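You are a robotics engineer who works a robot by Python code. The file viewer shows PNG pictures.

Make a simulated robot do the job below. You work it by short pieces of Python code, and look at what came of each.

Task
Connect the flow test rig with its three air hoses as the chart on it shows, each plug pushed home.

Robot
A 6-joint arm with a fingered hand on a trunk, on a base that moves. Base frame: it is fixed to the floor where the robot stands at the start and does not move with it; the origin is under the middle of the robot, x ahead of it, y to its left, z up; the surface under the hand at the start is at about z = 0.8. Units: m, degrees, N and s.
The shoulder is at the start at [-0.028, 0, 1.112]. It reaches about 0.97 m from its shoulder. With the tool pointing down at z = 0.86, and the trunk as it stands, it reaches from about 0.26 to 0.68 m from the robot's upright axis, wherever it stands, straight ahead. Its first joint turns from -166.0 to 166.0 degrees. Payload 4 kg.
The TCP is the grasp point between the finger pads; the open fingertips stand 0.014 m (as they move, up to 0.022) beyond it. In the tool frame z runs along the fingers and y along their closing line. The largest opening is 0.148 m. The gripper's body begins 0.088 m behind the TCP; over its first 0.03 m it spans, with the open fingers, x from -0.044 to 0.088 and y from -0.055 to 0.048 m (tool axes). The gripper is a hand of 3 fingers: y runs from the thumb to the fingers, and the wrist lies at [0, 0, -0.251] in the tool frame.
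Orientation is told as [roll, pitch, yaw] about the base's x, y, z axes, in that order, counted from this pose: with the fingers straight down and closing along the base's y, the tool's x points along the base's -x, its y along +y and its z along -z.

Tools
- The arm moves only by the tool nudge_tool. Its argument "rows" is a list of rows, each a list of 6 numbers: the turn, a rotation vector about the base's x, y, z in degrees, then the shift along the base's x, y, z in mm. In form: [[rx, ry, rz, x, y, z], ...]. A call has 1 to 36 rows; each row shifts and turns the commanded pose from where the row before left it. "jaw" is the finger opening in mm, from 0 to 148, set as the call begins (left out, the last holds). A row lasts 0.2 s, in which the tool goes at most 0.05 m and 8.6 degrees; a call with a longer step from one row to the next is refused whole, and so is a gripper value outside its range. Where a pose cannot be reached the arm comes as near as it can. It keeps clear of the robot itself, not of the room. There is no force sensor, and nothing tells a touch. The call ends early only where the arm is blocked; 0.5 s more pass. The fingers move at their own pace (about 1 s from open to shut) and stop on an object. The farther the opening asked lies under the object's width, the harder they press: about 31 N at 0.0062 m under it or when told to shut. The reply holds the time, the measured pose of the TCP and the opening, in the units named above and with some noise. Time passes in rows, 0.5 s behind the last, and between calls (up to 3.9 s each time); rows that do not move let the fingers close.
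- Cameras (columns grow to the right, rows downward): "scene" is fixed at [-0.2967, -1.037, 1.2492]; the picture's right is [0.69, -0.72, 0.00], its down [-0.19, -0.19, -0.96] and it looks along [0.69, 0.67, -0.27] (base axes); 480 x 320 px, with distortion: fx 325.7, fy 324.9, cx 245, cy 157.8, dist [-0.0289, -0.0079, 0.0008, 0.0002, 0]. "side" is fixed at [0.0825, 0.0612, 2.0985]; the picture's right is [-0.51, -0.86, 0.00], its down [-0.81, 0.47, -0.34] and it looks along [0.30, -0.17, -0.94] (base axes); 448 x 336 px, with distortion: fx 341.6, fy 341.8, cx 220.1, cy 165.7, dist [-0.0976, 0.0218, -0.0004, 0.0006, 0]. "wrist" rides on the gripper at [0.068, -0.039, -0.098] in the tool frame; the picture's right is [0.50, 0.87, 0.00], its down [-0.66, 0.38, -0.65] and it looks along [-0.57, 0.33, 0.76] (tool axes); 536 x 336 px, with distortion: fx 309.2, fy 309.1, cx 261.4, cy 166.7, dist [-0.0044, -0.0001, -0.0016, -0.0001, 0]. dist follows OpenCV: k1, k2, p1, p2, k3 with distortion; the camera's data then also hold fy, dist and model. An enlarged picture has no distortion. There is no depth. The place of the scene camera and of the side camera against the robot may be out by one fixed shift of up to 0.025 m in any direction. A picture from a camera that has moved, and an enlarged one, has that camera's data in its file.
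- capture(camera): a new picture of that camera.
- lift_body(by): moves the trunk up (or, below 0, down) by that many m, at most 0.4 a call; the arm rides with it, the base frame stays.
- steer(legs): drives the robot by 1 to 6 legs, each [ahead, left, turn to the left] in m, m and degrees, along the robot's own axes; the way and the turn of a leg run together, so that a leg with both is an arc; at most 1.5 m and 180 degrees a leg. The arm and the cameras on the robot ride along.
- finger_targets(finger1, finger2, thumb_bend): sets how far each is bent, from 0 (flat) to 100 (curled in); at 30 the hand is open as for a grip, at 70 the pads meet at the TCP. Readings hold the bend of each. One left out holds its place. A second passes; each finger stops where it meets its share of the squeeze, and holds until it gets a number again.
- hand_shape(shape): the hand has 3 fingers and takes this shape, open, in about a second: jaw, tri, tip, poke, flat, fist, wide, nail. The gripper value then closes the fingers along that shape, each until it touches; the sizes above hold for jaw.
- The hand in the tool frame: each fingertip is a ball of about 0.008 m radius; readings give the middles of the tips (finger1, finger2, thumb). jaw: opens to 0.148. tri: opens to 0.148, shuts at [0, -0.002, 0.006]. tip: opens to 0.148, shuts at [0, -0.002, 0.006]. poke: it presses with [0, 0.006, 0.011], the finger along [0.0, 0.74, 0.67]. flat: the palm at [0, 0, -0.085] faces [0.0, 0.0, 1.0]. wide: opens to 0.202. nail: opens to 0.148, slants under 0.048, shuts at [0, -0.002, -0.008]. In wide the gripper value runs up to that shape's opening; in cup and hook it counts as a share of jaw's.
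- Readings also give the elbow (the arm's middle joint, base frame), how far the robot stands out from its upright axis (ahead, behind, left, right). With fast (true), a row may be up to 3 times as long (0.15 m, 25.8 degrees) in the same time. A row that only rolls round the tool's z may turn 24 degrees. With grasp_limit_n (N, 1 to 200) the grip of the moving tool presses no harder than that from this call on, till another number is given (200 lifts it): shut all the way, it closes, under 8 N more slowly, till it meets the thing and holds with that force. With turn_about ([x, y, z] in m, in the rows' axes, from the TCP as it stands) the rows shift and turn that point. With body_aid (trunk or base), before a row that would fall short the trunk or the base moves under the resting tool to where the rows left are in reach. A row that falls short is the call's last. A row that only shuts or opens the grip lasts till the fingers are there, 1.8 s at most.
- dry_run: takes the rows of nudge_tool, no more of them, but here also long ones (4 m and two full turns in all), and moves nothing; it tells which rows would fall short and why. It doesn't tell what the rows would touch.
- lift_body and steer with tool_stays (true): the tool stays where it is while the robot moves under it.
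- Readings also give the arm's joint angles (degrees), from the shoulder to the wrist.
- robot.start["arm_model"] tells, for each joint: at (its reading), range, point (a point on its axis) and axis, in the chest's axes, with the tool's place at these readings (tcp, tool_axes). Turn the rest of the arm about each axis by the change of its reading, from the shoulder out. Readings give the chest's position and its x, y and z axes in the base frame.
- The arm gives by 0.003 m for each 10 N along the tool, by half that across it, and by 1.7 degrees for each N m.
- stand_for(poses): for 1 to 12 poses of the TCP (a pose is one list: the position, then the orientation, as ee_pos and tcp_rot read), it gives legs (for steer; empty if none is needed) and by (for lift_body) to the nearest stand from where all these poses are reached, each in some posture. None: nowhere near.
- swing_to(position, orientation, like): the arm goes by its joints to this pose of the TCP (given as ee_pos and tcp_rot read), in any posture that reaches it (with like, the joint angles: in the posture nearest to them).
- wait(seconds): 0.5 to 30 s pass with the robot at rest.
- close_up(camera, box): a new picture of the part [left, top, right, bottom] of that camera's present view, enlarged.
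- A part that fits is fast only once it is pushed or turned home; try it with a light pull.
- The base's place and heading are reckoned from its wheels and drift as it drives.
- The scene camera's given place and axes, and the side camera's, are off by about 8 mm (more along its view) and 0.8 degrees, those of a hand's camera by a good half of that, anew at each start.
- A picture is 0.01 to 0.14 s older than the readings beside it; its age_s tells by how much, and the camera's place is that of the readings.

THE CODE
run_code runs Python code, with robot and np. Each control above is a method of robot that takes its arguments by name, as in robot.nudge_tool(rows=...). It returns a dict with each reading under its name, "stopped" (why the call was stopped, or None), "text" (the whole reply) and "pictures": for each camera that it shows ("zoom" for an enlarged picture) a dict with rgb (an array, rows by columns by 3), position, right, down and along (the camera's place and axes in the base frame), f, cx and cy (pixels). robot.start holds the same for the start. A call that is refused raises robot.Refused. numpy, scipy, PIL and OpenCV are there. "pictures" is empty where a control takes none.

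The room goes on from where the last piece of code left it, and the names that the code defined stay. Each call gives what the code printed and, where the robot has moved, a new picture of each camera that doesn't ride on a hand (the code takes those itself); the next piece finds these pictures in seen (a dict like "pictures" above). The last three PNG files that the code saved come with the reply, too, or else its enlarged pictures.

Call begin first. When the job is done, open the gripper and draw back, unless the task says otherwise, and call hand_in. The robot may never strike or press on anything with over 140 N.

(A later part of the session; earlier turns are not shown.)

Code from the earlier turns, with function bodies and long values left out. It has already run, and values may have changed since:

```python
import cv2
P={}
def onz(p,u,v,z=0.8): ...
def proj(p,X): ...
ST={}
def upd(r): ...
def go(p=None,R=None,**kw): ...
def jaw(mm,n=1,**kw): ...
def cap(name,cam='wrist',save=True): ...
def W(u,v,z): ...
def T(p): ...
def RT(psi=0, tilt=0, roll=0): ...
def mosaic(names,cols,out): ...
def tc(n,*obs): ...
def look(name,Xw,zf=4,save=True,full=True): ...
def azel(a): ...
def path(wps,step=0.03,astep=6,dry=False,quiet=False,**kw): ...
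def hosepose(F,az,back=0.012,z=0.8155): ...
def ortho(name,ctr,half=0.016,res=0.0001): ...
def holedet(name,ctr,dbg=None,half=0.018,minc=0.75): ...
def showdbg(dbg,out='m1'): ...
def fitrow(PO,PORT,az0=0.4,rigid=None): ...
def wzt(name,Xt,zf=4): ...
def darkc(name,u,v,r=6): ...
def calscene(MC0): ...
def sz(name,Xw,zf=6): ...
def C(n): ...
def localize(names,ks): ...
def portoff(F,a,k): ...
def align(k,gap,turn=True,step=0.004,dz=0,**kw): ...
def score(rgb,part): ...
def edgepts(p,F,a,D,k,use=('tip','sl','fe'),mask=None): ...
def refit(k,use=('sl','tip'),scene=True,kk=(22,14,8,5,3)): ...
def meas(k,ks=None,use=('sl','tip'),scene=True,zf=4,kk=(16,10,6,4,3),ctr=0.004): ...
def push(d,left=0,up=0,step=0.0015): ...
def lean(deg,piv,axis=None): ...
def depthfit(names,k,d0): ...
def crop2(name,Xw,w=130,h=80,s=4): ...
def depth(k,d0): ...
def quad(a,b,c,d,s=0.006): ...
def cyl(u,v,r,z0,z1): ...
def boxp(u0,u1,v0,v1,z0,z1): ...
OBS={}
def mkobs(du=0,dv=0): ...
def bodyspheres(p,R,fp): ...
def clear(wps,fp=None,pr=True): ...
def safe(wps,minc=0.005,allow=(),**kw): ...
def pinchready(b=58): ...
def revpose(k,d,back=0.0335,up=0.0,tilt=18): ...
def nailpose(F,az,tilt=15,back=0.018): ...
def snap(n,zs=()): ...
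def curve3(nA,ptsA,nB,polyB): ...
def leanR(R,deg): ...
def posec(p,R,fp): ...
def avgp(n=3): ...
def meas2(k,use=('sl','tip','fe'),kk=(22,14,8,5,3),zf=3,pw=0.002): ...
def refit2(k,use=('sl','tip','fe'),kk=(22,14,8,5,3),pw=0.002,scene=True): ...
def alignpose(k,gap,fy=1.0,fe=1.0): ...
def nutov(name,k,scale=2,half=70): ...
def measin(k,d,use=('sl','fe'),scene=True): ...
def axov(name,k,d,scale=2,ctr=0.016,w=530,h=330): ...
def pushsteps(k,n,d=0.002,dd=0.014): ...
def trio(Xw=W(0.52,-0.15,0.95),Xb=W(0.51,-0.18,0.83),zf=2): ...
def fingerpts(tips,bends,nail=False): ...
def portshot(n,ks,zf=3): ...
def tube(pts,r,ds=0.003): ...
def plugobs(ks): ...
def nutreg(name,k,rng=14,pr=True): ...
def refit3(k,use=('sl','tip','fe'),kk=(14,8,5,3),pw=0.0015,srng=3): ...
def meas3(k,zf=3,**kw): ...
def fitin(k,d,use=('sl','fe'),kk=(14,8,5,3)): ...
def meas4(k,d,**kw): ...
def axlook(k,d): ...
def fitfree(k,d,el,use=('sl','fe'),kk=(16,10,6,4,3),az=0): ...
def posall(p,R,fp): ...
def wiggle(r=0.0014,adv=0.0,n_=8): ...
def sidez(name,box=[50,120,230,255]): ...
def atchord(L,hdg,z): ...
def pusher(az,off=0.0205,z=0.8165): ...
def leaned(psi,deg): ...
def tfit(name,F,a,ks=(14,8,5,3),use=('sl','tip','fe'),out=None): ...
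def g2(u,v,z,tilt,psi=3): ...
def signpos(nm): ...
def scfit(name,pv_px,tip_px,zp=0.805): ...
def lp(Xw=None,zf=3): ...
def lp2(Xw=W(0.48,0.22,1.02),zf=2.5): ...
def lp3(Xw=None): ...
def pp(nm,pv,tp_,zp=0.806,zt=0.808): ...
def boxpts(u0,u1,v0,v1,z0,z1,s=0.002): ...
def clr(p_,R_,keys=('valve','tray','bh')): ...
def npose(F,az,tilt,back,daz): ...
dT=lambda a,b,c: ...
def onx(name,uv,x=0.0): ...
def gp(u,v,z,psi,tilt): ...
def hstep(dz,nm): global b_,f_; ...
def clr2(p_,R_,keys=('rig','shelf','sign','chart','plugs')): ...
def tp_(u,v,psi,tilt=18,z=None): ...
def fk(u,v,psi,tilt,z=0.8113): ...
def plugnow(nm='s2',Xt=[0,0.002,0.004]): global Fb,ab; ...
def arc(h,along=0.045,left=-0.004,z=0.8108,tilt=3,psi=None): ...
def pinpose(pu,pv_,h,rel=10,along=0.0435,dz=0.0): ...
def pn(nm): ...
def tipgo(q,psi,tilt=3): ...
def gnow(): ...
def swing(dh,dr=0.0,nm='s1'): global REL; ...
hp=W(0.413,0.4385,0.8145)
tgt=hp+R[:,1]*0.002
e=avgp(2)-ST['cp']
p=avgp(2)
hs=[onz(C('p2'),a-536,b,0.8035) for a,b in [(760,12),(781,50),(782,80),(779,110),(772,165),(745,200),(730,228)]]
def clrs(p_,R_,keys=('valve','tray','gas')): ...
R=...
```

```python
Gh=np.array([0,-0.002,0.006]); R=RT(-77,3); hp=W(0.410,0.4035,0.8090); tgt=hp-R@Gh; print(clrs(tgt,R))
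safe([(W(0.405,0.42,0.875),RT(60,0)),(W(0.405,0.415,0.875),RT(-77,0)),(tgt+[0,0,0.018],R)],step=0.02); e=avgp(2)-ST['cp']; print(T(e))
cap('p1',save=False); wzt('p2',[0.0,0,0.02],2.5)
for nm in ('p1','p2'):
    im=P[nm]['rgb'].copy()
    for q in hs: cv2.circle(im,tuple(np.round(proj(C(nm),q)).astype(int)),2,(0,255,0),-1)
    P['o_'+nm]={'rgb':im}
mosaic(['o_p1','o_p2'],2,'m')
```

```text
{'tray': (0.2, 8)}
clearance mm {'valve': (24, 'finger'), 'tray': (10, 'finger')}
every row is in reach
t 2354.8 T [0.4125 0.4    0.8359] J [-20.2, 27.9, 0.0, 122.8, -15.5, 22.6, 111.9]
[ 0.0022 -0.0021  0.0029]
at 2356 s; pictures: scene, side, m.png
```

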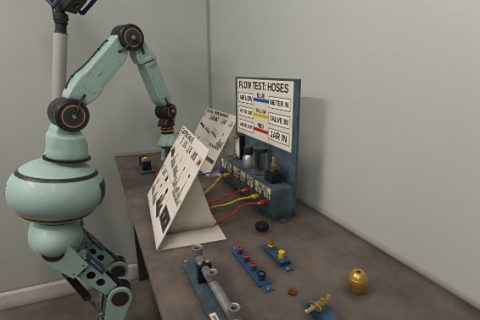

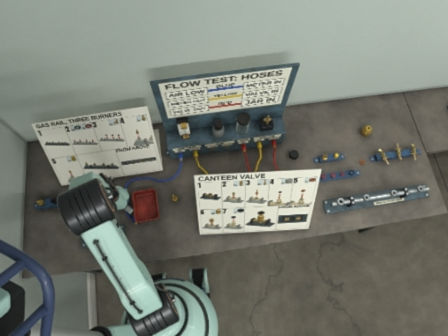

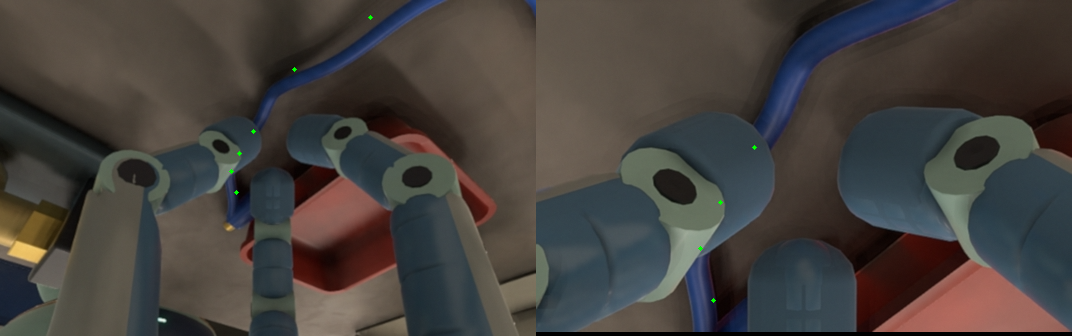

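```python
h2=[onz(C('p2'),a-536,b,0.804) for a,b in [(768,132),(782,92),(800,55),(830,35),(701,280)]]; print([T(q)[:2].round(4).tolist() for q in h2])
hp=(h2[0]+h2[1])/2; print(T(hp)); hp[2]=0.8090; hp+=dT(0,0.0015,0); tgt=hp-R@Gh; print(clrs(tgt,R))
go(tgt-e+[0,0,0.006],R,step=0.004); e=avgp(2)-ST['cp']; go(tgt-e,R,step=0.003); p=avgp(2); print(T(p-tgt)*1000)
cap('p1',save=False); wzt('p2',[0.0,0,0.008],3); mosaic(['p1','p2'],2,'m')
```

```text
[[0.4083, 0.4022], [0.417, 0.4064], [0.4251, 0.4093], [0.4317, 0.408], [0.3665, 0.3857]]
[0.4127 0.4043 0.804 ]
{'tray': (2.5, 8)}
t 2356.9 T [0.4137 0.4048 0.8217] J [-20.6, 30.0, 0.0, 122.2, -16.8, 21.1, 113.6]
t 2358.9 T [0.4134 0.4028 0.8158] J [-20.5, 30.9, 0.0, 122.3, -17.5, 20.2, 114.2]
[ 0.2355 -1.3591  0.7036]
at 2360 s; pictures: scene, side, m.png
```

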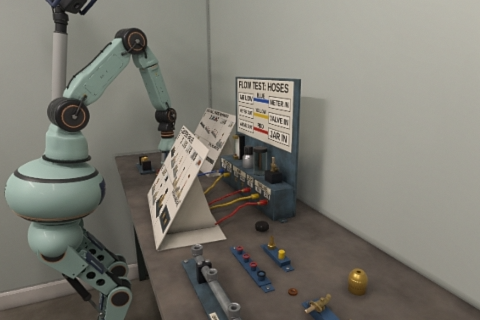

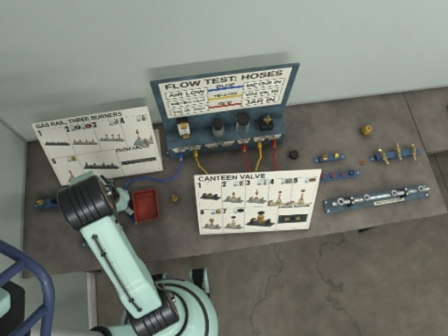

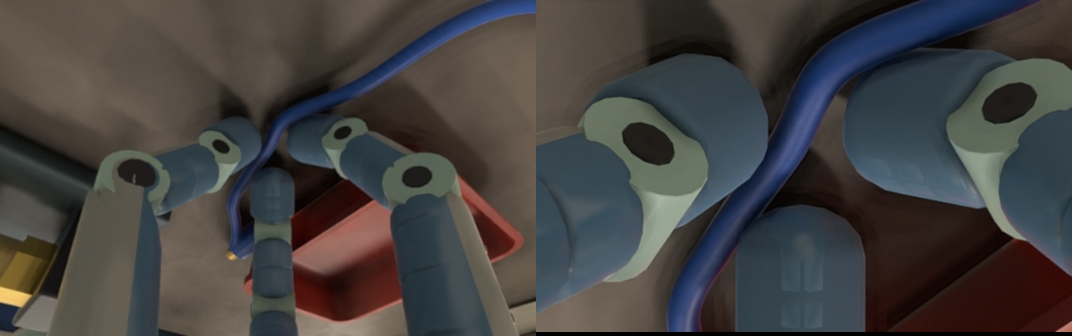

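```python
go(ST['cp']-[0,0,0.0008],None,step=0.002)
jaw(1.5,4,grasp_limit_n=18); upd(robot.wait(seconds=0.5)); print(ST['r']['fingertips'],ST['r']['gripper_width']); wzt('p2',[0.0,0,0.008],3)
safe([(ST['cp']+dT(0.004,0.008,0.004),None),(ST['cp']+dT(0.012,0.025,0.015),RT(-83,0))],step=0.003,astep=2,minc=-0.001); upd(robot.wait(seconds=0.5))
cap('p1',save=False); sidez('p4',[95,175,183,241]); wzt('p3',[0.0,0,0.008],3); mosaic(['p2','p1','p4','p3'],2,'m'); print(ST['r']['fingertips'])
```

```text
t 2360.3 T [0.4132 0.4029 0.8156] J [-20.5, 30.9, 0.0, 122.3, -17.5, 20.1, 114.2]
[[0.0044, 0.0035, 0.0074], [-0.0064, 0.0039, 0.0065], [-0.0004, -0.006, 0.0077]] 0.0
clearance mm {'tray': (12, 'finger')}
every row is in reach
t 2365.6 T [0.4231 0.4289 0.8289] J [-21.5, 30.3, 0.0, 119.0, -8.3, 23.1, 112.2]
[[0.0044, 0.0035, 0.0074], [-0.0044, 0.0033, 0.0062], [-0.0004, -0.006, 0.0077]]
at 2366 s; pictures: scene, side, m.png
```

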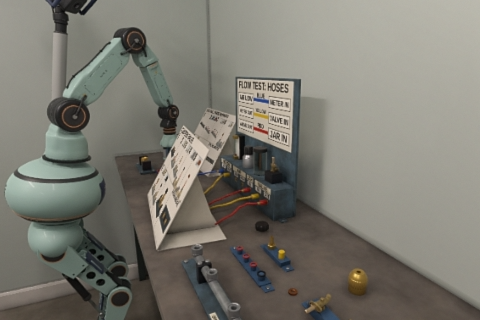

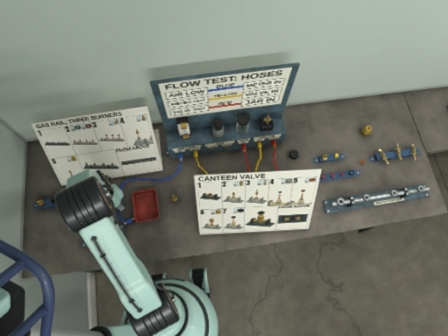

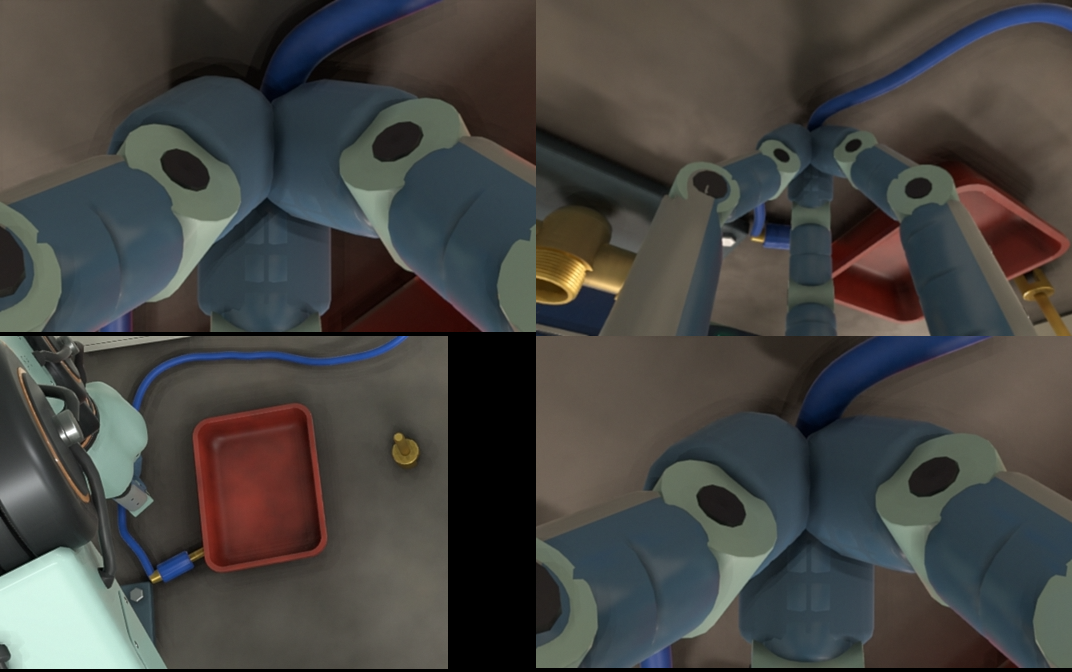

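```python
off=dT(-0.0046,0.0065,0)
print('pivot',T(tc('pv',('p4',153,580-336),('p1',753-536,239))))
print('side pivot',T(onz(C('p4'),153,580-336,0.81)+off),'side F',T(onz(C('p4'),190,560-336,0.8074)+off),'tip',T(onz(C('p4'),203,553-336,0.806)+off))
look('p2',W(0.352,0.395,0.81),4,save=False); sidez('p5',[105,205,149,238]); mosaic(['p2','p5'],2,'m')
```

```text
pv [0.3454 0.406  0.811 ] [0.0044, 0.0044]
pivot [0.3454 0.406  0.811 ]
side pivot [0.3431 0.4089 0.81  ] side F [0.3551 0.3808 0.8074] tip [0.3595 0.371  0.806 ]
at 2366 s; pictures: m.png
```

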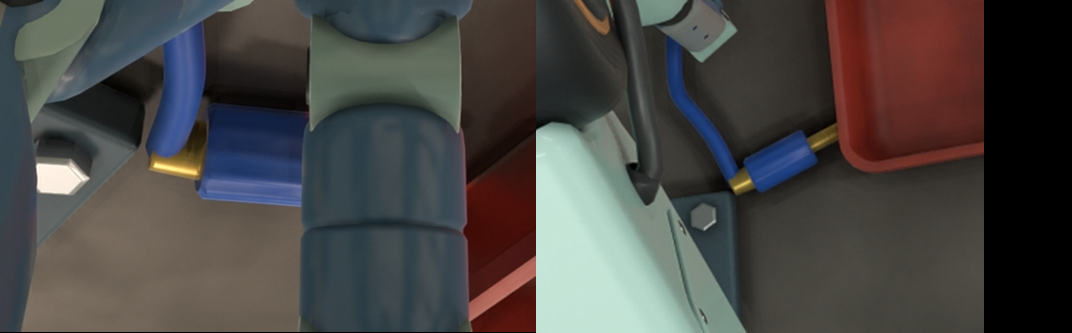

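```python
c0=ST['cp'].copy(); print(T(c0),T(e))
safe([(c0+dT(0.006,-0.001,-0.004),None),(c0+dT(0.004,-0.005,-0.0135),RT(-82,0))],step=0.002,astep=2); upd(robot.wait(seconds=0.5)); sidez('p5',[105,205,149,238])
ims=['p5']
for j,mm in enumerate([7,13,22]):
    jaw(mm,4,grasp_limit_n=3); sidez('r%d'%j,[105,205,149,238]); ims.append('r%d'%j); print(ST['r']['fingertips'])
mosaic(ims,2,'m')
```

```text
[0.4224 0.4308 0.8256] [ 0.0026 -0.0016  0.0037]
every row is in reach
t 2368.5 T [0.4288 0.4251 0.8178] J [-20.6, 32.2, 0.0, 118.2, -8.3, 21.9, 110.4]
[[0.0106, 0.0059, 0.006], [-0.0101, 0.0058, 0.0056], [0.0006, -0.0124, 0.0061]]
[[0.0116, 0.0068, 0.0064], [-0.0123, 0.0069, 0.0047], [0.0, -0.0152, 0.0064]]
[[0.0167, 0.0085, 0.0062], [-0.0174, 0.0094, 0.0055], [0.0005, -0.0193, 0.0057]]
at 2373 s; pictures: scene, side, m.png
```

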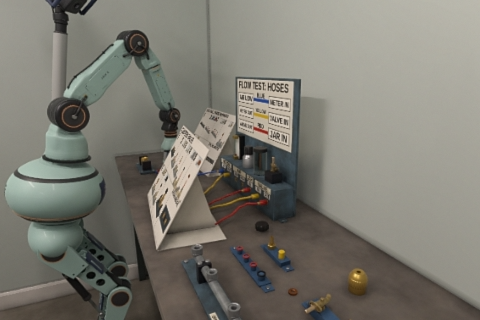

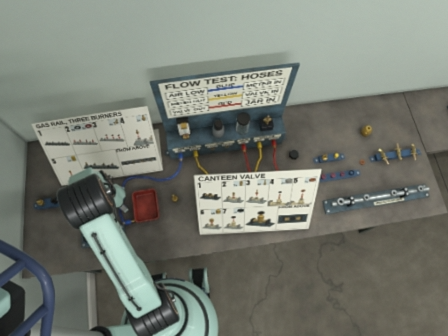

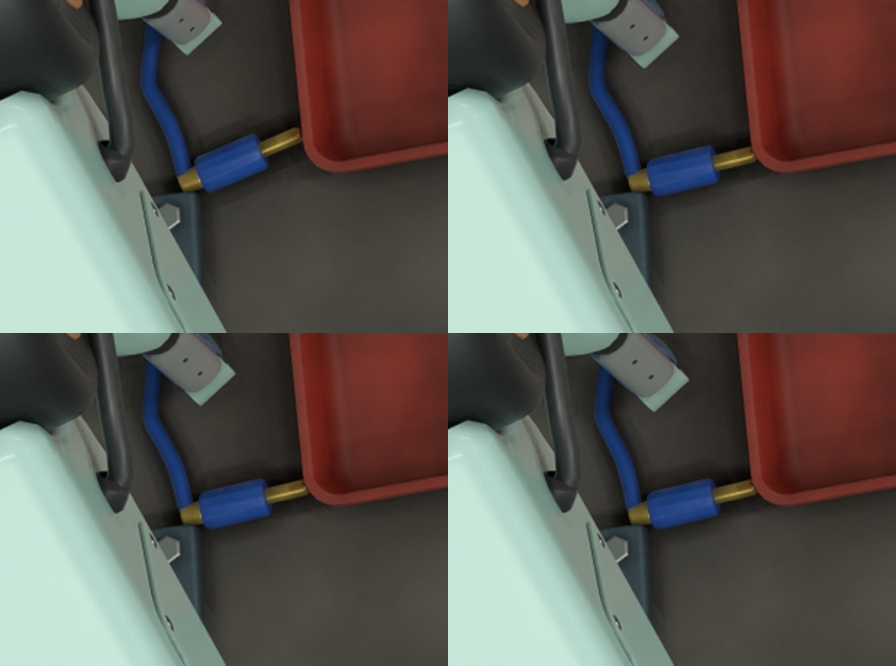

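```python
wzt('p2',[0.0,0,0.008],3)
go(ST['cp']-[0,0,0.002],None,step=0.002); print(T(avgp(1)))
jaw(5,4,grasp_limit_n=10); upd(robot.wait(seconds=0.5)); print(ST['r']['fingertips']); wzt('p3',[0.0,0,0.008],3)
c0=ST['cp'].copy(); safe([(c0+dT(0.02,0.001,0.002),None)],step=0.002); upd(robot.wait(seconds=0.5)); sidez('r0',[105,200,149,233]); cap('p1',save=False)
mosaic(['p2','p3','r0','p1'],2,'m')
```

```text
t 2373.5 T [0.4276 0.4234 0.8137] J [-20.6, 32.5, 0.0, 118.3, -8.4, 21.6, 110.5]
[0.4276 0.4234 0.8137]
[[0.0072, 0.0038, 0.004], [-0.0052, 0.0035, 0.0041], [-0.0001, -0.0105, 0.0051]]
clearance mm {'tray': (25, 'finger')}
every row is in reach
t 2378.3 T [0.4482 0.4229 0.8153] J [-19.6, 33.8, 0.0, 114.7, -7.3, 23.9, 108.4]
at 2379 s; pictures: scene, side, m.png
```

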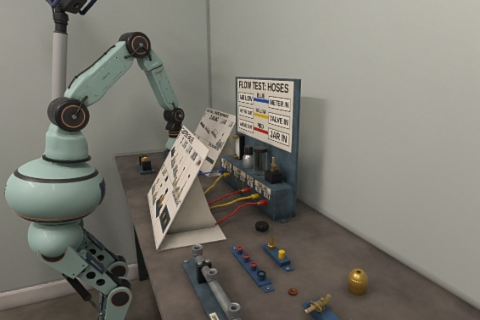

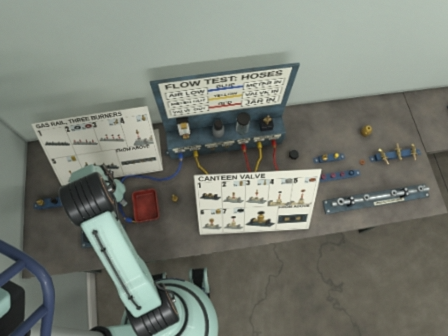

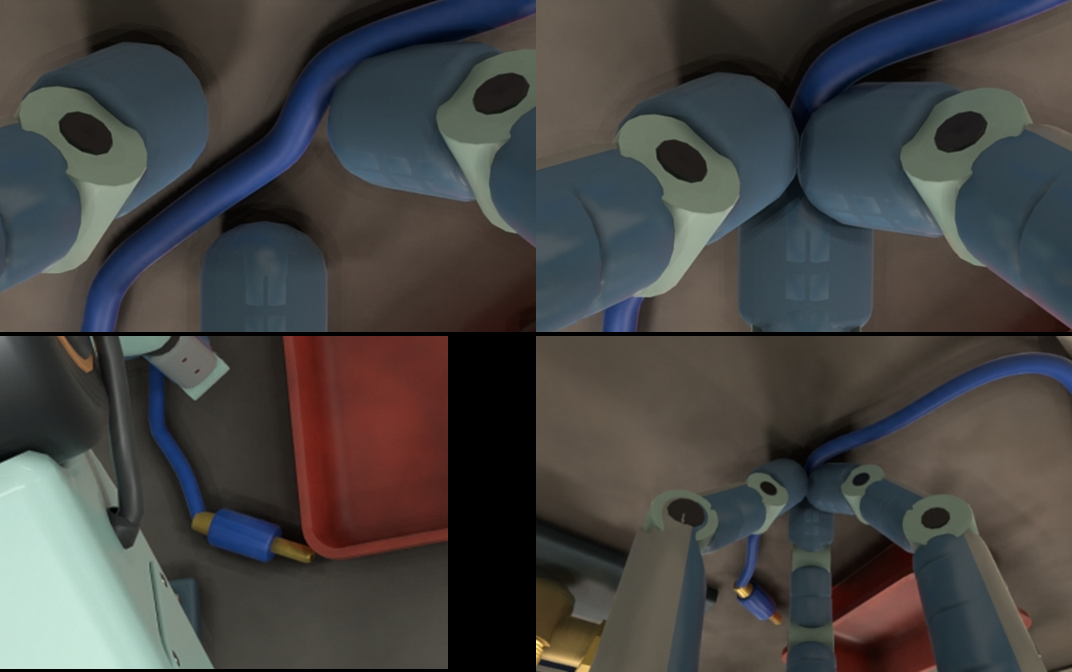

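```python
jaw(1.5,3,grasp_limit_n=16)
c0=ST['cp'].copy(); print(T(c0))
safe([(c0+dT(0.015,-0.002,0.002),RT(-76,0)),(c0+dT(0.034,-0.003,0.004),RT(-68,0))],step=0.002,astep=2); upd(robot.wait(seconds=0.5)); sidez('r0',[100,175,188,241]); cap('p1',save=False)
mosaic(['r0','p1'],2,'m')
```

```text
[0.4464 0.4268 0.8121]
clearance mm {'gas': (22, 'finger'), 'tray': (19, 'finger')}
every row is in reach
t 2383.5 T [0.4802 0.4208 0.82  ] J [-18.1, 35.6, 0.0, 108.3, -5.5, 28.4, 91.1]
at 2384 s; pictures: scene, side, m.png
```

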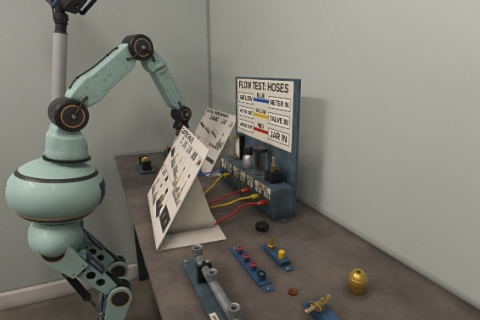

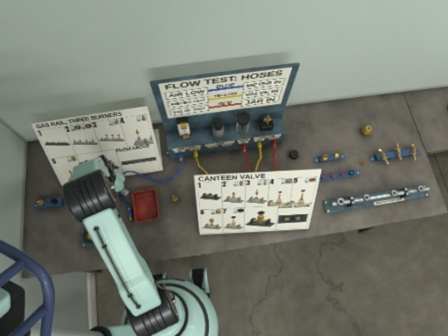

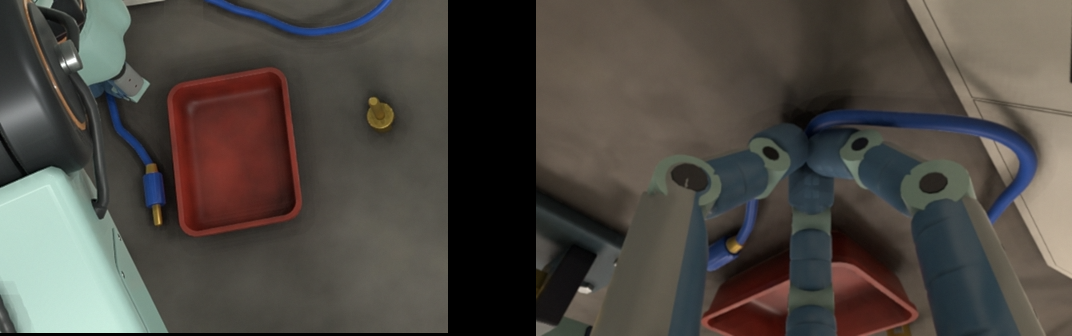

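```python
def sp(nm,pvx,tipx):
    a=onz(C(nm),*pvx,0.8074)+off; b=onz(C(nm),*tipx,0.8074)+off; print('pivot',T(a),'tip',T(b),'az',round(azel((b-a)/np.linalg.norm(b-a))[0],1),np.linalg.norm(b-a).round(4))
sp('r0',(151,164),(158,224))
zc=ST['cp'][2]
def hd(u,v,psi,dz=0): q=W(u,v,0)-e; q[2]=zc+dz; return q,RT(psi,0)
safe([hd(0.494,0.420,-68)],step=0.002,astep=2); sidez('r1',[100,185,166,234])
safe([hd(0.488,0.434,-76),hd(0.470,0.443,-82)],step=0.002,astep=2); upd(robot.wait(seconds=0.5)); sidez('r2',[100,185,166,234]); cap('p1',save=False)
mosaic(['r1','r2','p1'],2,'m')
```

```text
pivot [0.4037 0.3886 0.8074] tip [0.356  0.3858 0.8074] az -176.6 0.0477
clearance mm {'gas': (14, 'finger'), 'tray': (17, 'finger')}
every row is in reach
t 2385.5 T [0.4917 0.419  0.8188] J [-17.5, 36.7, 0.0, 105.9, -5.1, 29.7, 90.2]
clearance mm {'gas': (16, 'finger'), 'tray': (23, 'finger')}
every row is in reach
t 2389.7 T [0.4693 0.4412 0.8195] J [-20.9, 35.5, 0.0, 109.2, -6.5, 27.8, 109.0]
at 2390 s; pictures: scene, side, m.png
```

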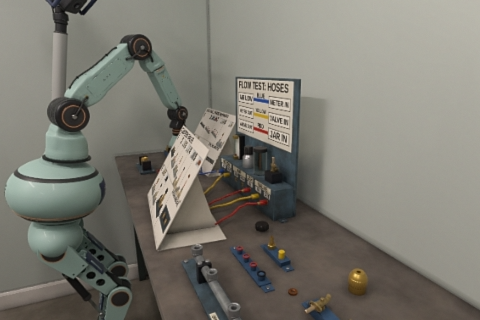

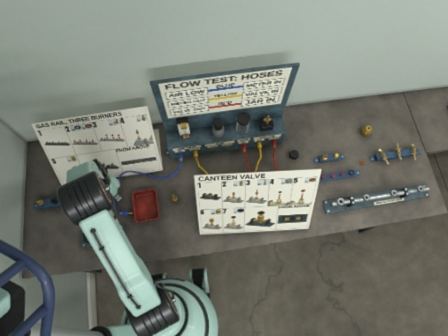

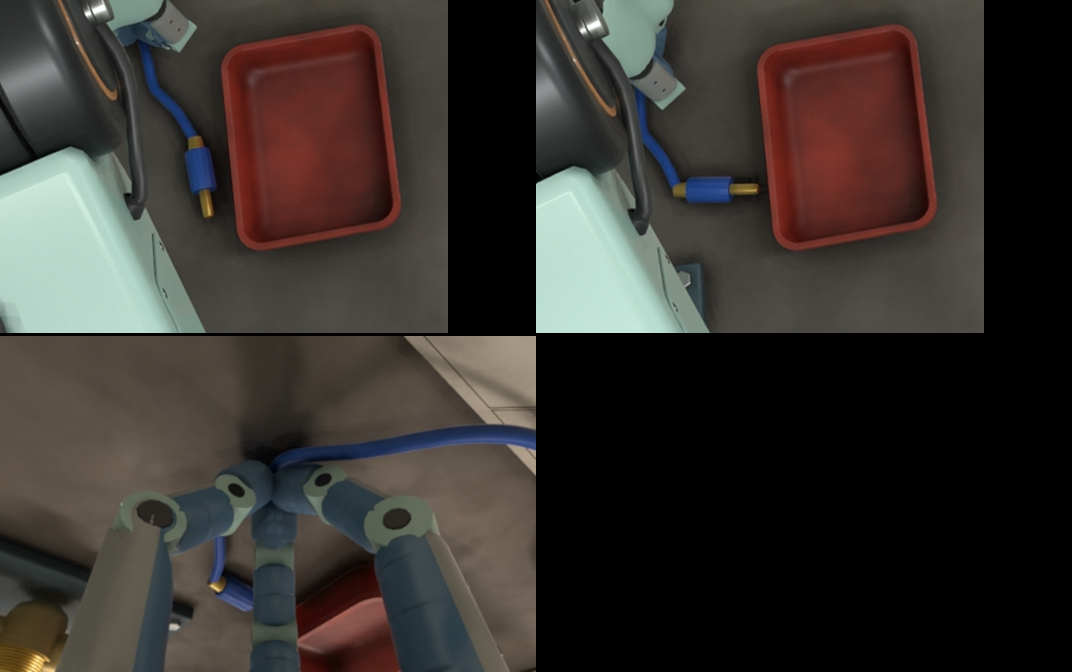

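```python
sp('r2',(674-536,190),(759-536,188))
safe([hd(0.457,0.438,-82),hd(0.445,0.430,-81)],step=0.002,astep=2); upd(robot.wait(seconds=0.5)); sidez('r1',[100,195,156,237])
safe([hd(0.434,0.421,-79,-0.002)],step=0.002,astep=2); upd(robot.wait(seconds=0.5)); sidez('r2',[100,195,156,237])
mosaic(['r1','r2'],2,'m')
```

```text
pivot [0.3872 0.4246 0.8074] tip [0.3815 0.3762 0.8074] az -96.8 0.0487
every row is in reach
t 2393.5 T [0.4426 0.4294 0.8202] J [-20.5, 33.1, 0.0, 115.1, -7.2, 24.3, 108.4]
clearance mm {'tray': (24, 'finger')}
every row is in reach
t 2395.9 T [0.4322 0.4203 0.8167] J [-19.8, 32.3, 0.0, 117.7, -7.5, 22.4, 106.1]
at 2396 s; pictures: scene, side, m.png
```

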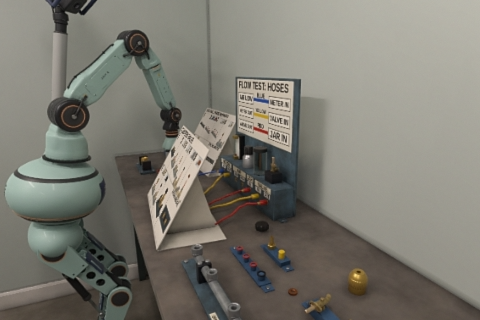

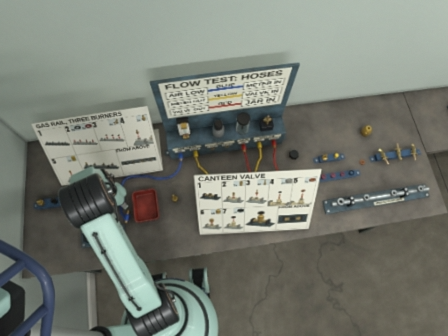

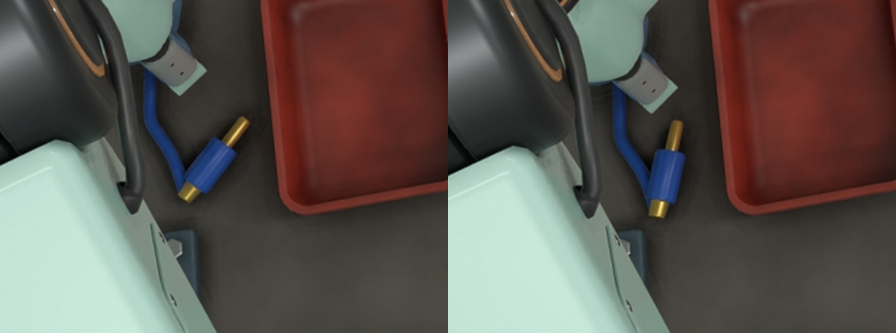

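```python
print(T(ST['p']))
safe([hd(0.428,0.414,-77,-0.004)],step=0.001,astep=1); upd(robot.wait(seconds=0.5)); sidez('r1',[100,195,156,237]); print(T(ST['p']))
safe([hd(0.422,0.407,-75,-0.004)],step=0.001,astep=1,minc=0.002); upd(robot.wait(seconds=0.5)); sidez('r2',[100,195,156,237]); print(T(ST['p']))
mosaic(['r1','r2'],2,'m')
```

```text
[0.4325 0.4205 0.8167]
clearance mm {'tray': (16, 'finger')}
every row is in reach
t 2398.7 T [0.4265 0.4131 0.8163] J [-19.2, 32.0, 0.0, 119.3, -7.6, 21.1, 103.6]
[0.4265 0.4131 0.8162]
clearance mm {'tray': (9, 'finger')}
every row is in reach
t 2401.4 T [0.42   0.4073 0.8158] J [-18.7, 31.3, 0.0, 120.7, -7.6, 20.4, 101.2]
[0.42   0.4073 0.8157]
at 2402 s; pictures: scene, side, m.png
```

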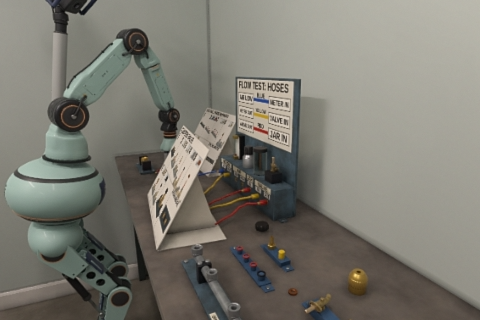

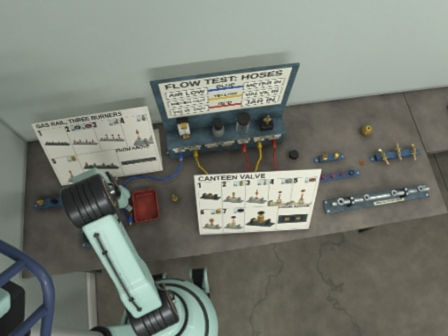

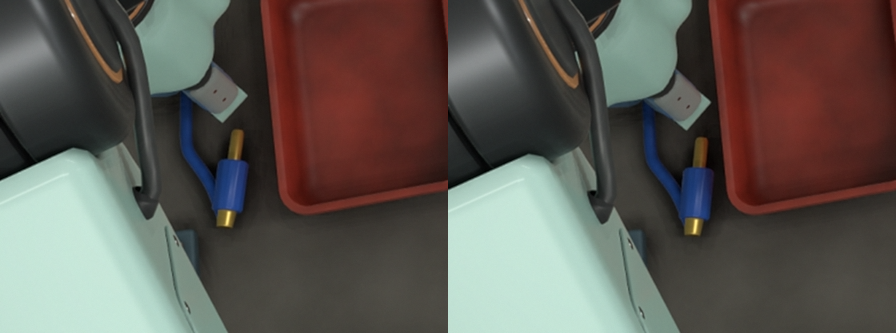

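```python
sp('r2',(693-448,235),(702-448,138))
safe([hd(0.413,0.407,-75,-0.004)],step=0.001,astep=1,minc=0.002); upd(robot.wait(seconds=0.5)); sidez('r0',[100,195,156,237])
safe([hd(0.413,0.408,-75,0.008),hd(0.416,0.413,-77,0.008)],step=0.0015,astep=1,minc=0.002); upd(robot.wait(seconds=0.5)); sidez('r1',[100,195,156,237]); print(T(ST['p']))
mosaic(['r0','r1'],2,'m')
```

```text
pivot [0.3364 0.3871 0.8074] tip [0.3838 0.3802 0.8074] az -8.4 0.0479
clearance mm {'tray': (9, 'finger')}
every row is in reach
t 2403.9 T [0.4117 0.4065 0.8142] J [-19.1, 30.9, 0.0, 122.2, -8.2, 19.4, 102.2]
clearance mm {'tray': (12, 'finger')}
every row is in reach
t 2407.3 T [0.4162 0.4118 0.8276] J [-19.7, 29.5, 0.0, 121.5, -7.7, 21.5, 104.0]
[0.4162 0.4118 0.8276]
at 2408 s; pictures: scene, side, m.png
```

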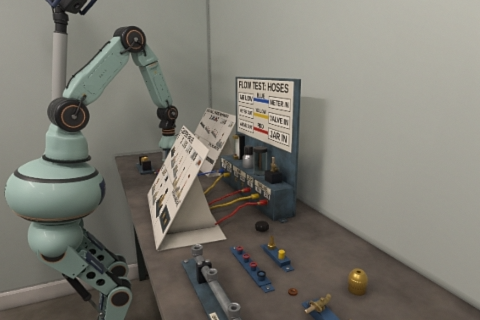

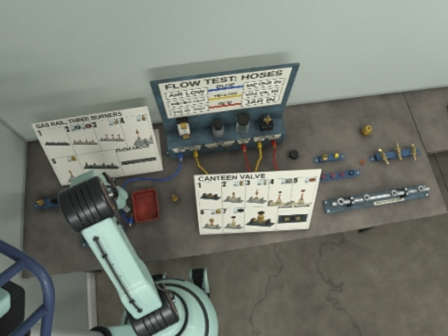

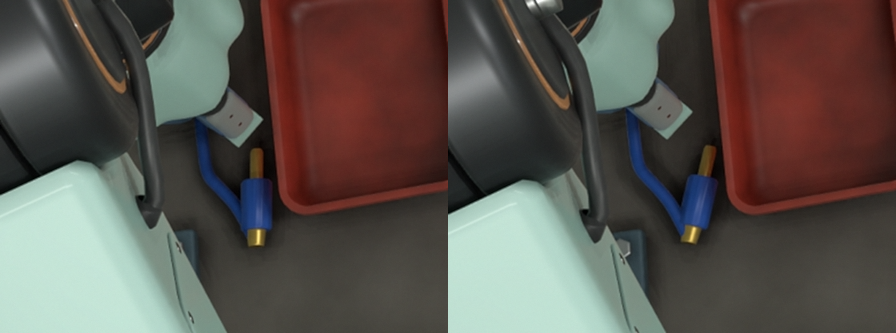

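```python
sp('r1',(689-448,242),(710-448,146))
safe([hd(0.418,0.419,-78,0.010)],step=0.0015,astep=1,minc=0.002); upd(robot.wait(seconds=0.5)); sidez('r0',[100,195,156,237])
safe([hd(0.421,0.425,-79,0.010)],step=0.0015,astep=1,minc=0.002); upd(robot.wait(seconds=0.5)); sidez('r1',[100,195,156,237]); print(T(ST['p']))
mosaic(['r0','r1'],2,'m')
```

```text
pivot [0.3332 0.3892 0.8074] tip [0.3792 0.3765 0.8074] az -15.5 0.0477
every row is in reach
t 2409.3 T [0.4189 0.4191 0.8287] J [-20.5, 29.6, 0.0, 120.7, -7.8, 22.3, 105.8]
every row is in reach
t 2411.0 T [0.4205 0.4243 0.8292] J [-21.1, 30.0, 0.0, 119.8, -7.8, 22.8, 107.4]
[0.4204 0.4243 0.8292]
at 2412 s; pictures: scene, side, m.png
```

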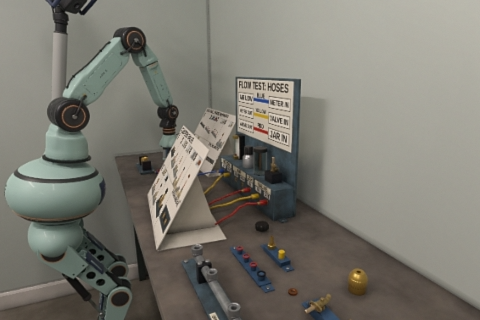

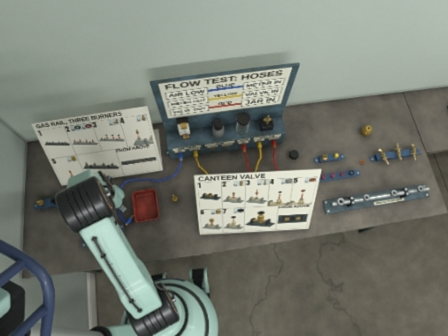

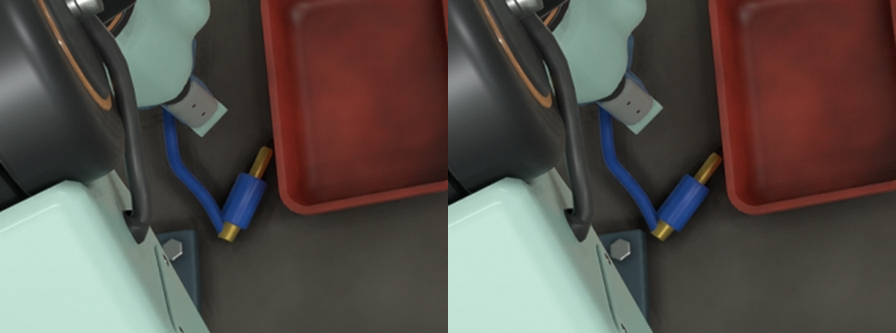

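```python
sp('r1',(658-448,237),(717-448,155))
safe([hd(0.421,0.424,-79,-0.003),hd(0.414,0.417,-78,-0.003)],step=0.001,astep=1,minc=0.002); upd(robot.wait(seconds=0.5)); sidez('r0',[100,195,156,237])
safe([hd(0.414,0.418,-78,0.010),hd(0.421,0.425,-79,0.010)],step=0.0015,astep=1,minc=0.002); upd(robot.wait(seconds=0.5)); sidez('r1',[100,195,156,237]); print(T(ST['p']))
mosaic(['r0','r1'],2,'m')
```

```text
pivot [0.3378 0.404  0.8074] tip [0.3742 0.3734 0.8074] az -40.1 0.0476
clearance mm {'tray': (20, 'finger')}
every row is in reach
t 2416.4 T [0.4133 0.4171 0.8169] J [-20.4, 31.1, 0.0, 121.3, -8.5, 20.2, 107.0]
clearance mm {'tray': (23, 'finger')}
every row is in reach
t 2420.4 T [0.4201 0.4244 0.8291] J [-21.1, 30.1, 0.0, 119.8, -7.9, 22.8, 107.5]
[0.4201 0.4244 0.8292]
at 2421 s; pictures: scene, side, m.png
```

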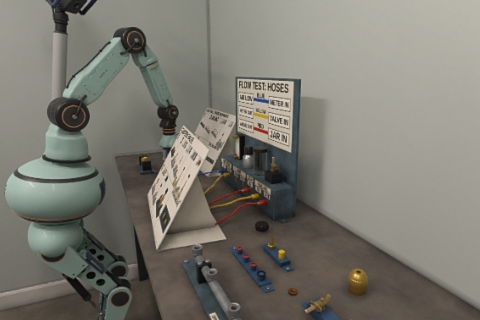

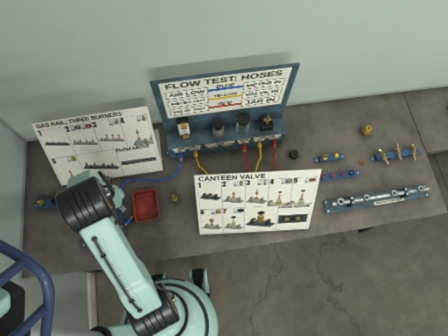

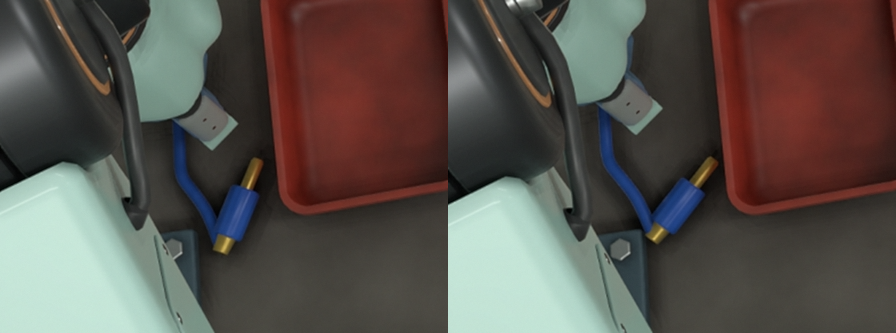

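```python
L_=0.010
safe([hd(0.414,0.417,-76,L_),hd(0.412,0.410,-72,L_)],step=0.0015,astep=1,minc=0.002); upd(robot.wait(seconds=0.5)); sidez('r0',[100,195,156,237])
safe([hd(0.404,0.409,-72,L_)],step=0.0015,astep=1,minc=0.002); upd(robot.wait(seconds=0.5)); sidez('r1',[100,195,156,237])
safe([hd(0.408,0.416,-75,L_),hd(0.415,0.423,-78,L_)],step=0.0015,astep=1,minc=0.002); upd(robot.wait(seconds=0.5)); sidez('r2',[100,195,156,237])
mosaic(['r0','r1','r2'],2,'m')
```

```text
clearance mm {'tray': (15, 'finger')}
every row is in reach
t 2424.0 T [0.4116 0.4093 0.8308] J [-19.7, 28.7, 0.0, 122.6, -7.8, 21.1, 99.2]
clearance mm {'tray': (15, 'finger')}
every row is in reach
t 2426.1 T [0.4026 0.408  0.8292] J [-19.8, 28.3, 0.0, 124.2, -8.3, 19.9, 99.9]
clearance mm {'tray': (18, 'finger')}
every row is in reach
t 2429.5 T [0.4124 0.4224 0.8295] J [-21.2, 29.5, 0.0, 121.1, -8.1, 22.0, 107.0]
at 2430 s; pictures: scene, side, m.png
```

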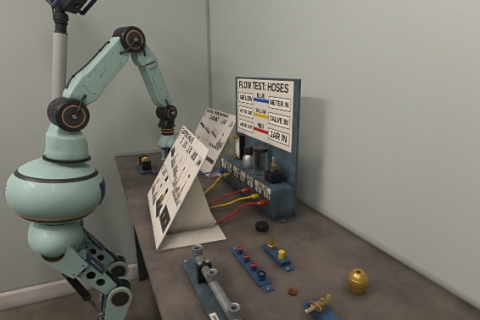

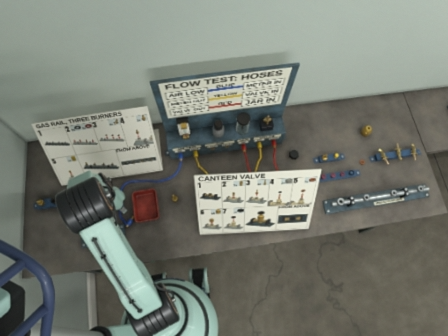

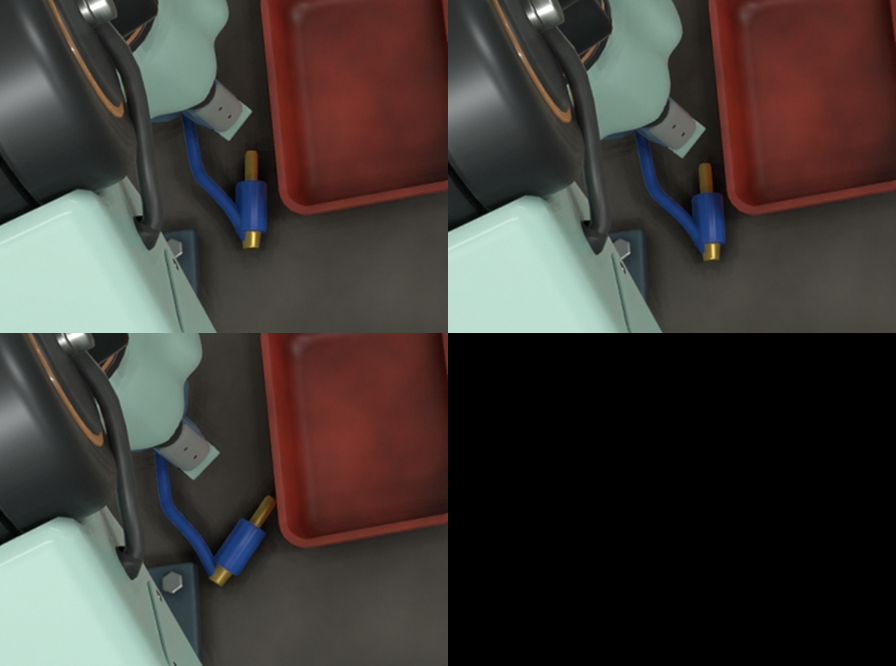

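```python
sp('r2',(215,582-333),(272,498-333))
safe([hd(0.421,0.426,-79,L_)],step=0.001,astep=1,minc=0.002); upd(robot.wait(seconds=0.5)); sidez('r0',[100,195,156,237])
safe([hd(0.426,0.426,-79,L_)],step=0.001,astep=1,minc=0.002); upd(robot.wait(seconds=0.5)); sidez('r1',[100,195,156,237])
mosaic(['r0','r1'],2,'m')
```

```text
pivot [0.3316 0.4019 0.8074] tip [0.369  0.3722 0.8074] az -38.4 0.0478
every row is in reach
t 2431.9 T [0.4195 0.4273 0.8277] J [-21.3, 30.3, 0.0, 119.7, -7.9, 22.8, 107.8]
every row is in reach
t 2433.7 T [0.4246 0.4259 0.8296] J [-21.1, 30.5, 0.0, 118.7, -7.6, 23.5, 107.3]
at 2434 s; pictures: scene, side, m.png
```

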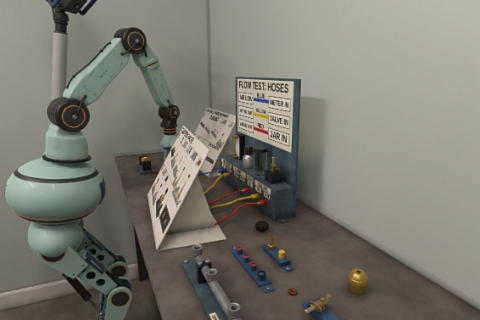

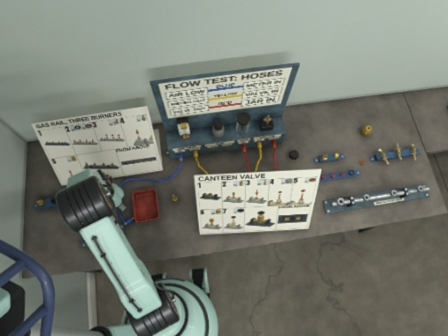

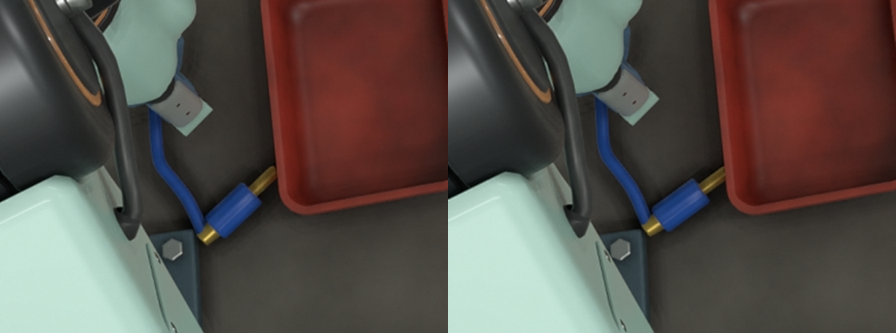

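```python
sp('r1',(646-448,233),(703-448,189))
safe([hd(0.432,0.428,-79,L_)],step=0.001,astep=1,minc=0.002); upd(robot.wait(seconds=0.5)); sidez('r0',[100,195,156,237])
safe([hd(0.435,0.420,-79,L_)],step=0.001,astep=1,minc=0.002); upd(robot.wait(seconds=0.5)); sidez('r1',[100,195,156,237])
safe([hd(0.433,0.416,-79,-0.003)],step=0.001,astep=1,minc=0.002); upd(robot.wait(seconds=0.5)); sidez('r2',[100,195,156,237])
mosaic(['r0','r1','r2'],2,'m')
```

```text
pivot [0.3406 0.4097 0.8074] tip [0.3583 0.3811 0.8074] az -58.2 0.0336
every row is in reach
t 2435.8 T [0.4304 0.4273 0.8294] J [-20.9, 30.8, 0.0, 117.6, -7.3, 24.3, 106.8]
every row is in reach
t 2438.2 T [0.434  0.4204 0.8299] J [-20.0, 30.9, 0.0, 117.3, -6.9, 24.4, 105.6]
clearance mm {'tray': (19, 'finger')}
every row is in reach
t 2441.8 T [0.4336 0.4177 0.8174] J [-19.5, 32.4, 0.0, 117.7, -7.3, 22.5, 105.6]
at 2442 s; pictures: scene, side, m.png
```

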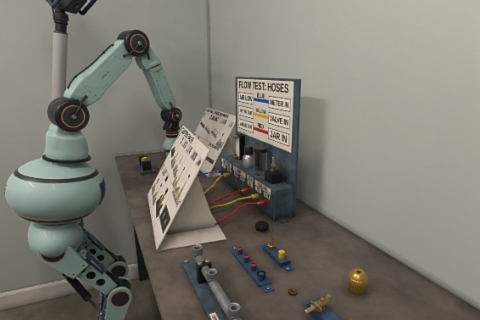

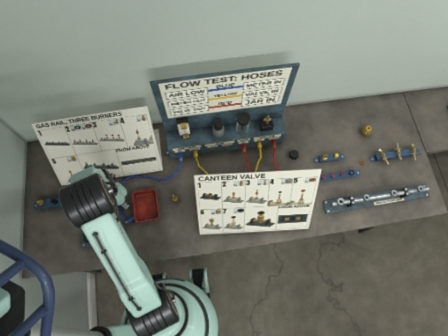

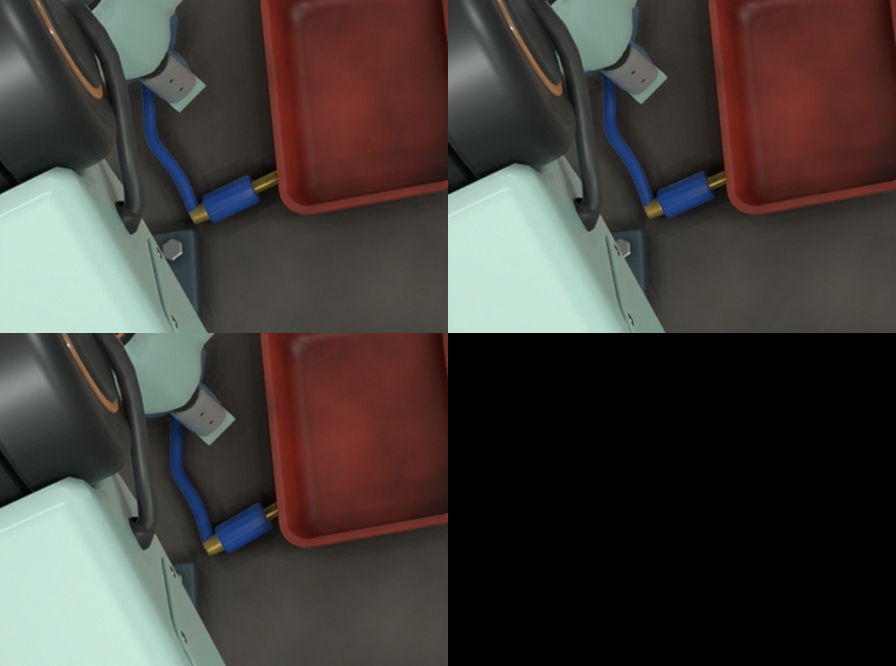

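```python
sp('r2',(206,550-333),(267,516-333))
ims=[]
for j,mm in enumerate([7,13,22]):
    jaw(mm,3,grasp_limit_n=3); sidez('r%d'%j,[100,195,156,237]); ims.append('r%d'%j)
jaw(26,1,grasp_limit_n=200); path([(ST['cp']+[0,0,0.02],None)],step=0.004); path([(ST['cp']+[0,0,0.04],None)],step=0.015); sidez('r3',[100,195,156,237])
mosaic(ims+['r3'],2,'m')
```

```text
pivot [0.3479 0.4054 0.8074] tip [0.3604 0.3751 0.8074] az -67.5 0.0328
t 2447.3 T [0.4328 0.4174 0.8357] J [-19.7, 29.8, 0.0, 117.9, -6.7, 24.9, 105.1]
t 2448.3 T [0.4314 0.418  0.8764] J [-20.1, 24.4, 0.0, 118.1, -5.8, 30.0, 104.3]
at 2448 s; pictures: scene, side, m.png
```

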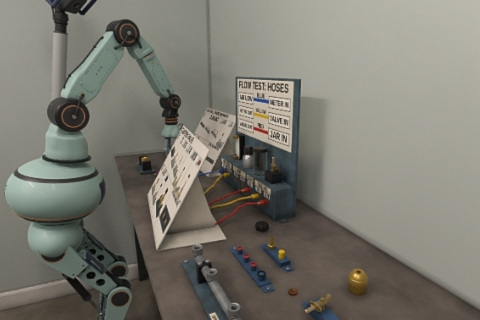

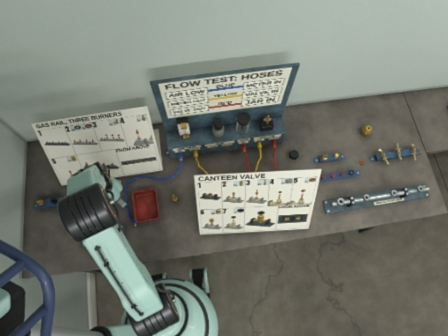

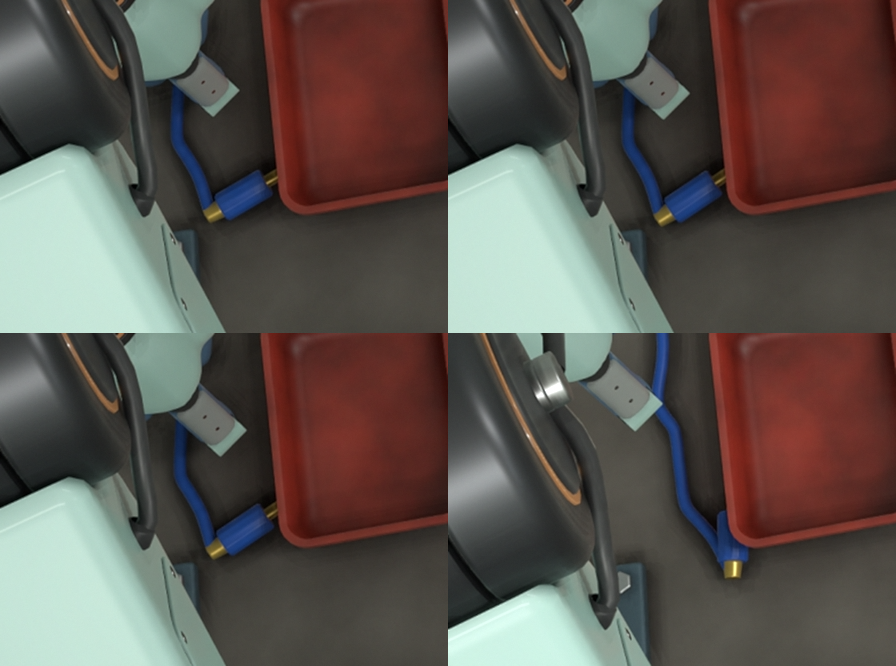

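```python
jaw(15,3)
safe([(W(0.41,0.405,0.86),RT(-78,0))],step=0.012); upd(robot.wait(seconds=0.5)); cap('p1',save=False)
safe([(W(0.385,0.395,0.875),RT(-95,0))],step=0.012); upd(robot.wait(seconds=0.5)); cap('p2',save=False); sidez('p4',[95,175,183,241])
mosaic(['p1','p2','p4'],2,'m')
```

```text
every row is in reach
t 2450.5 T [0.4117 0.4041 0.8631] J [-19.3, 23.8, 0.0, 123.0, -7.3, 25.4, 104.1]
every row is in reach
t 2451.9 T [0.3876 0.3939 0.8782] J [-18.8, 19.6, 0.0, 127.9, -6.0, 24.7, 119.5]
at 2452 s; pictures: scene, side, m.png
```

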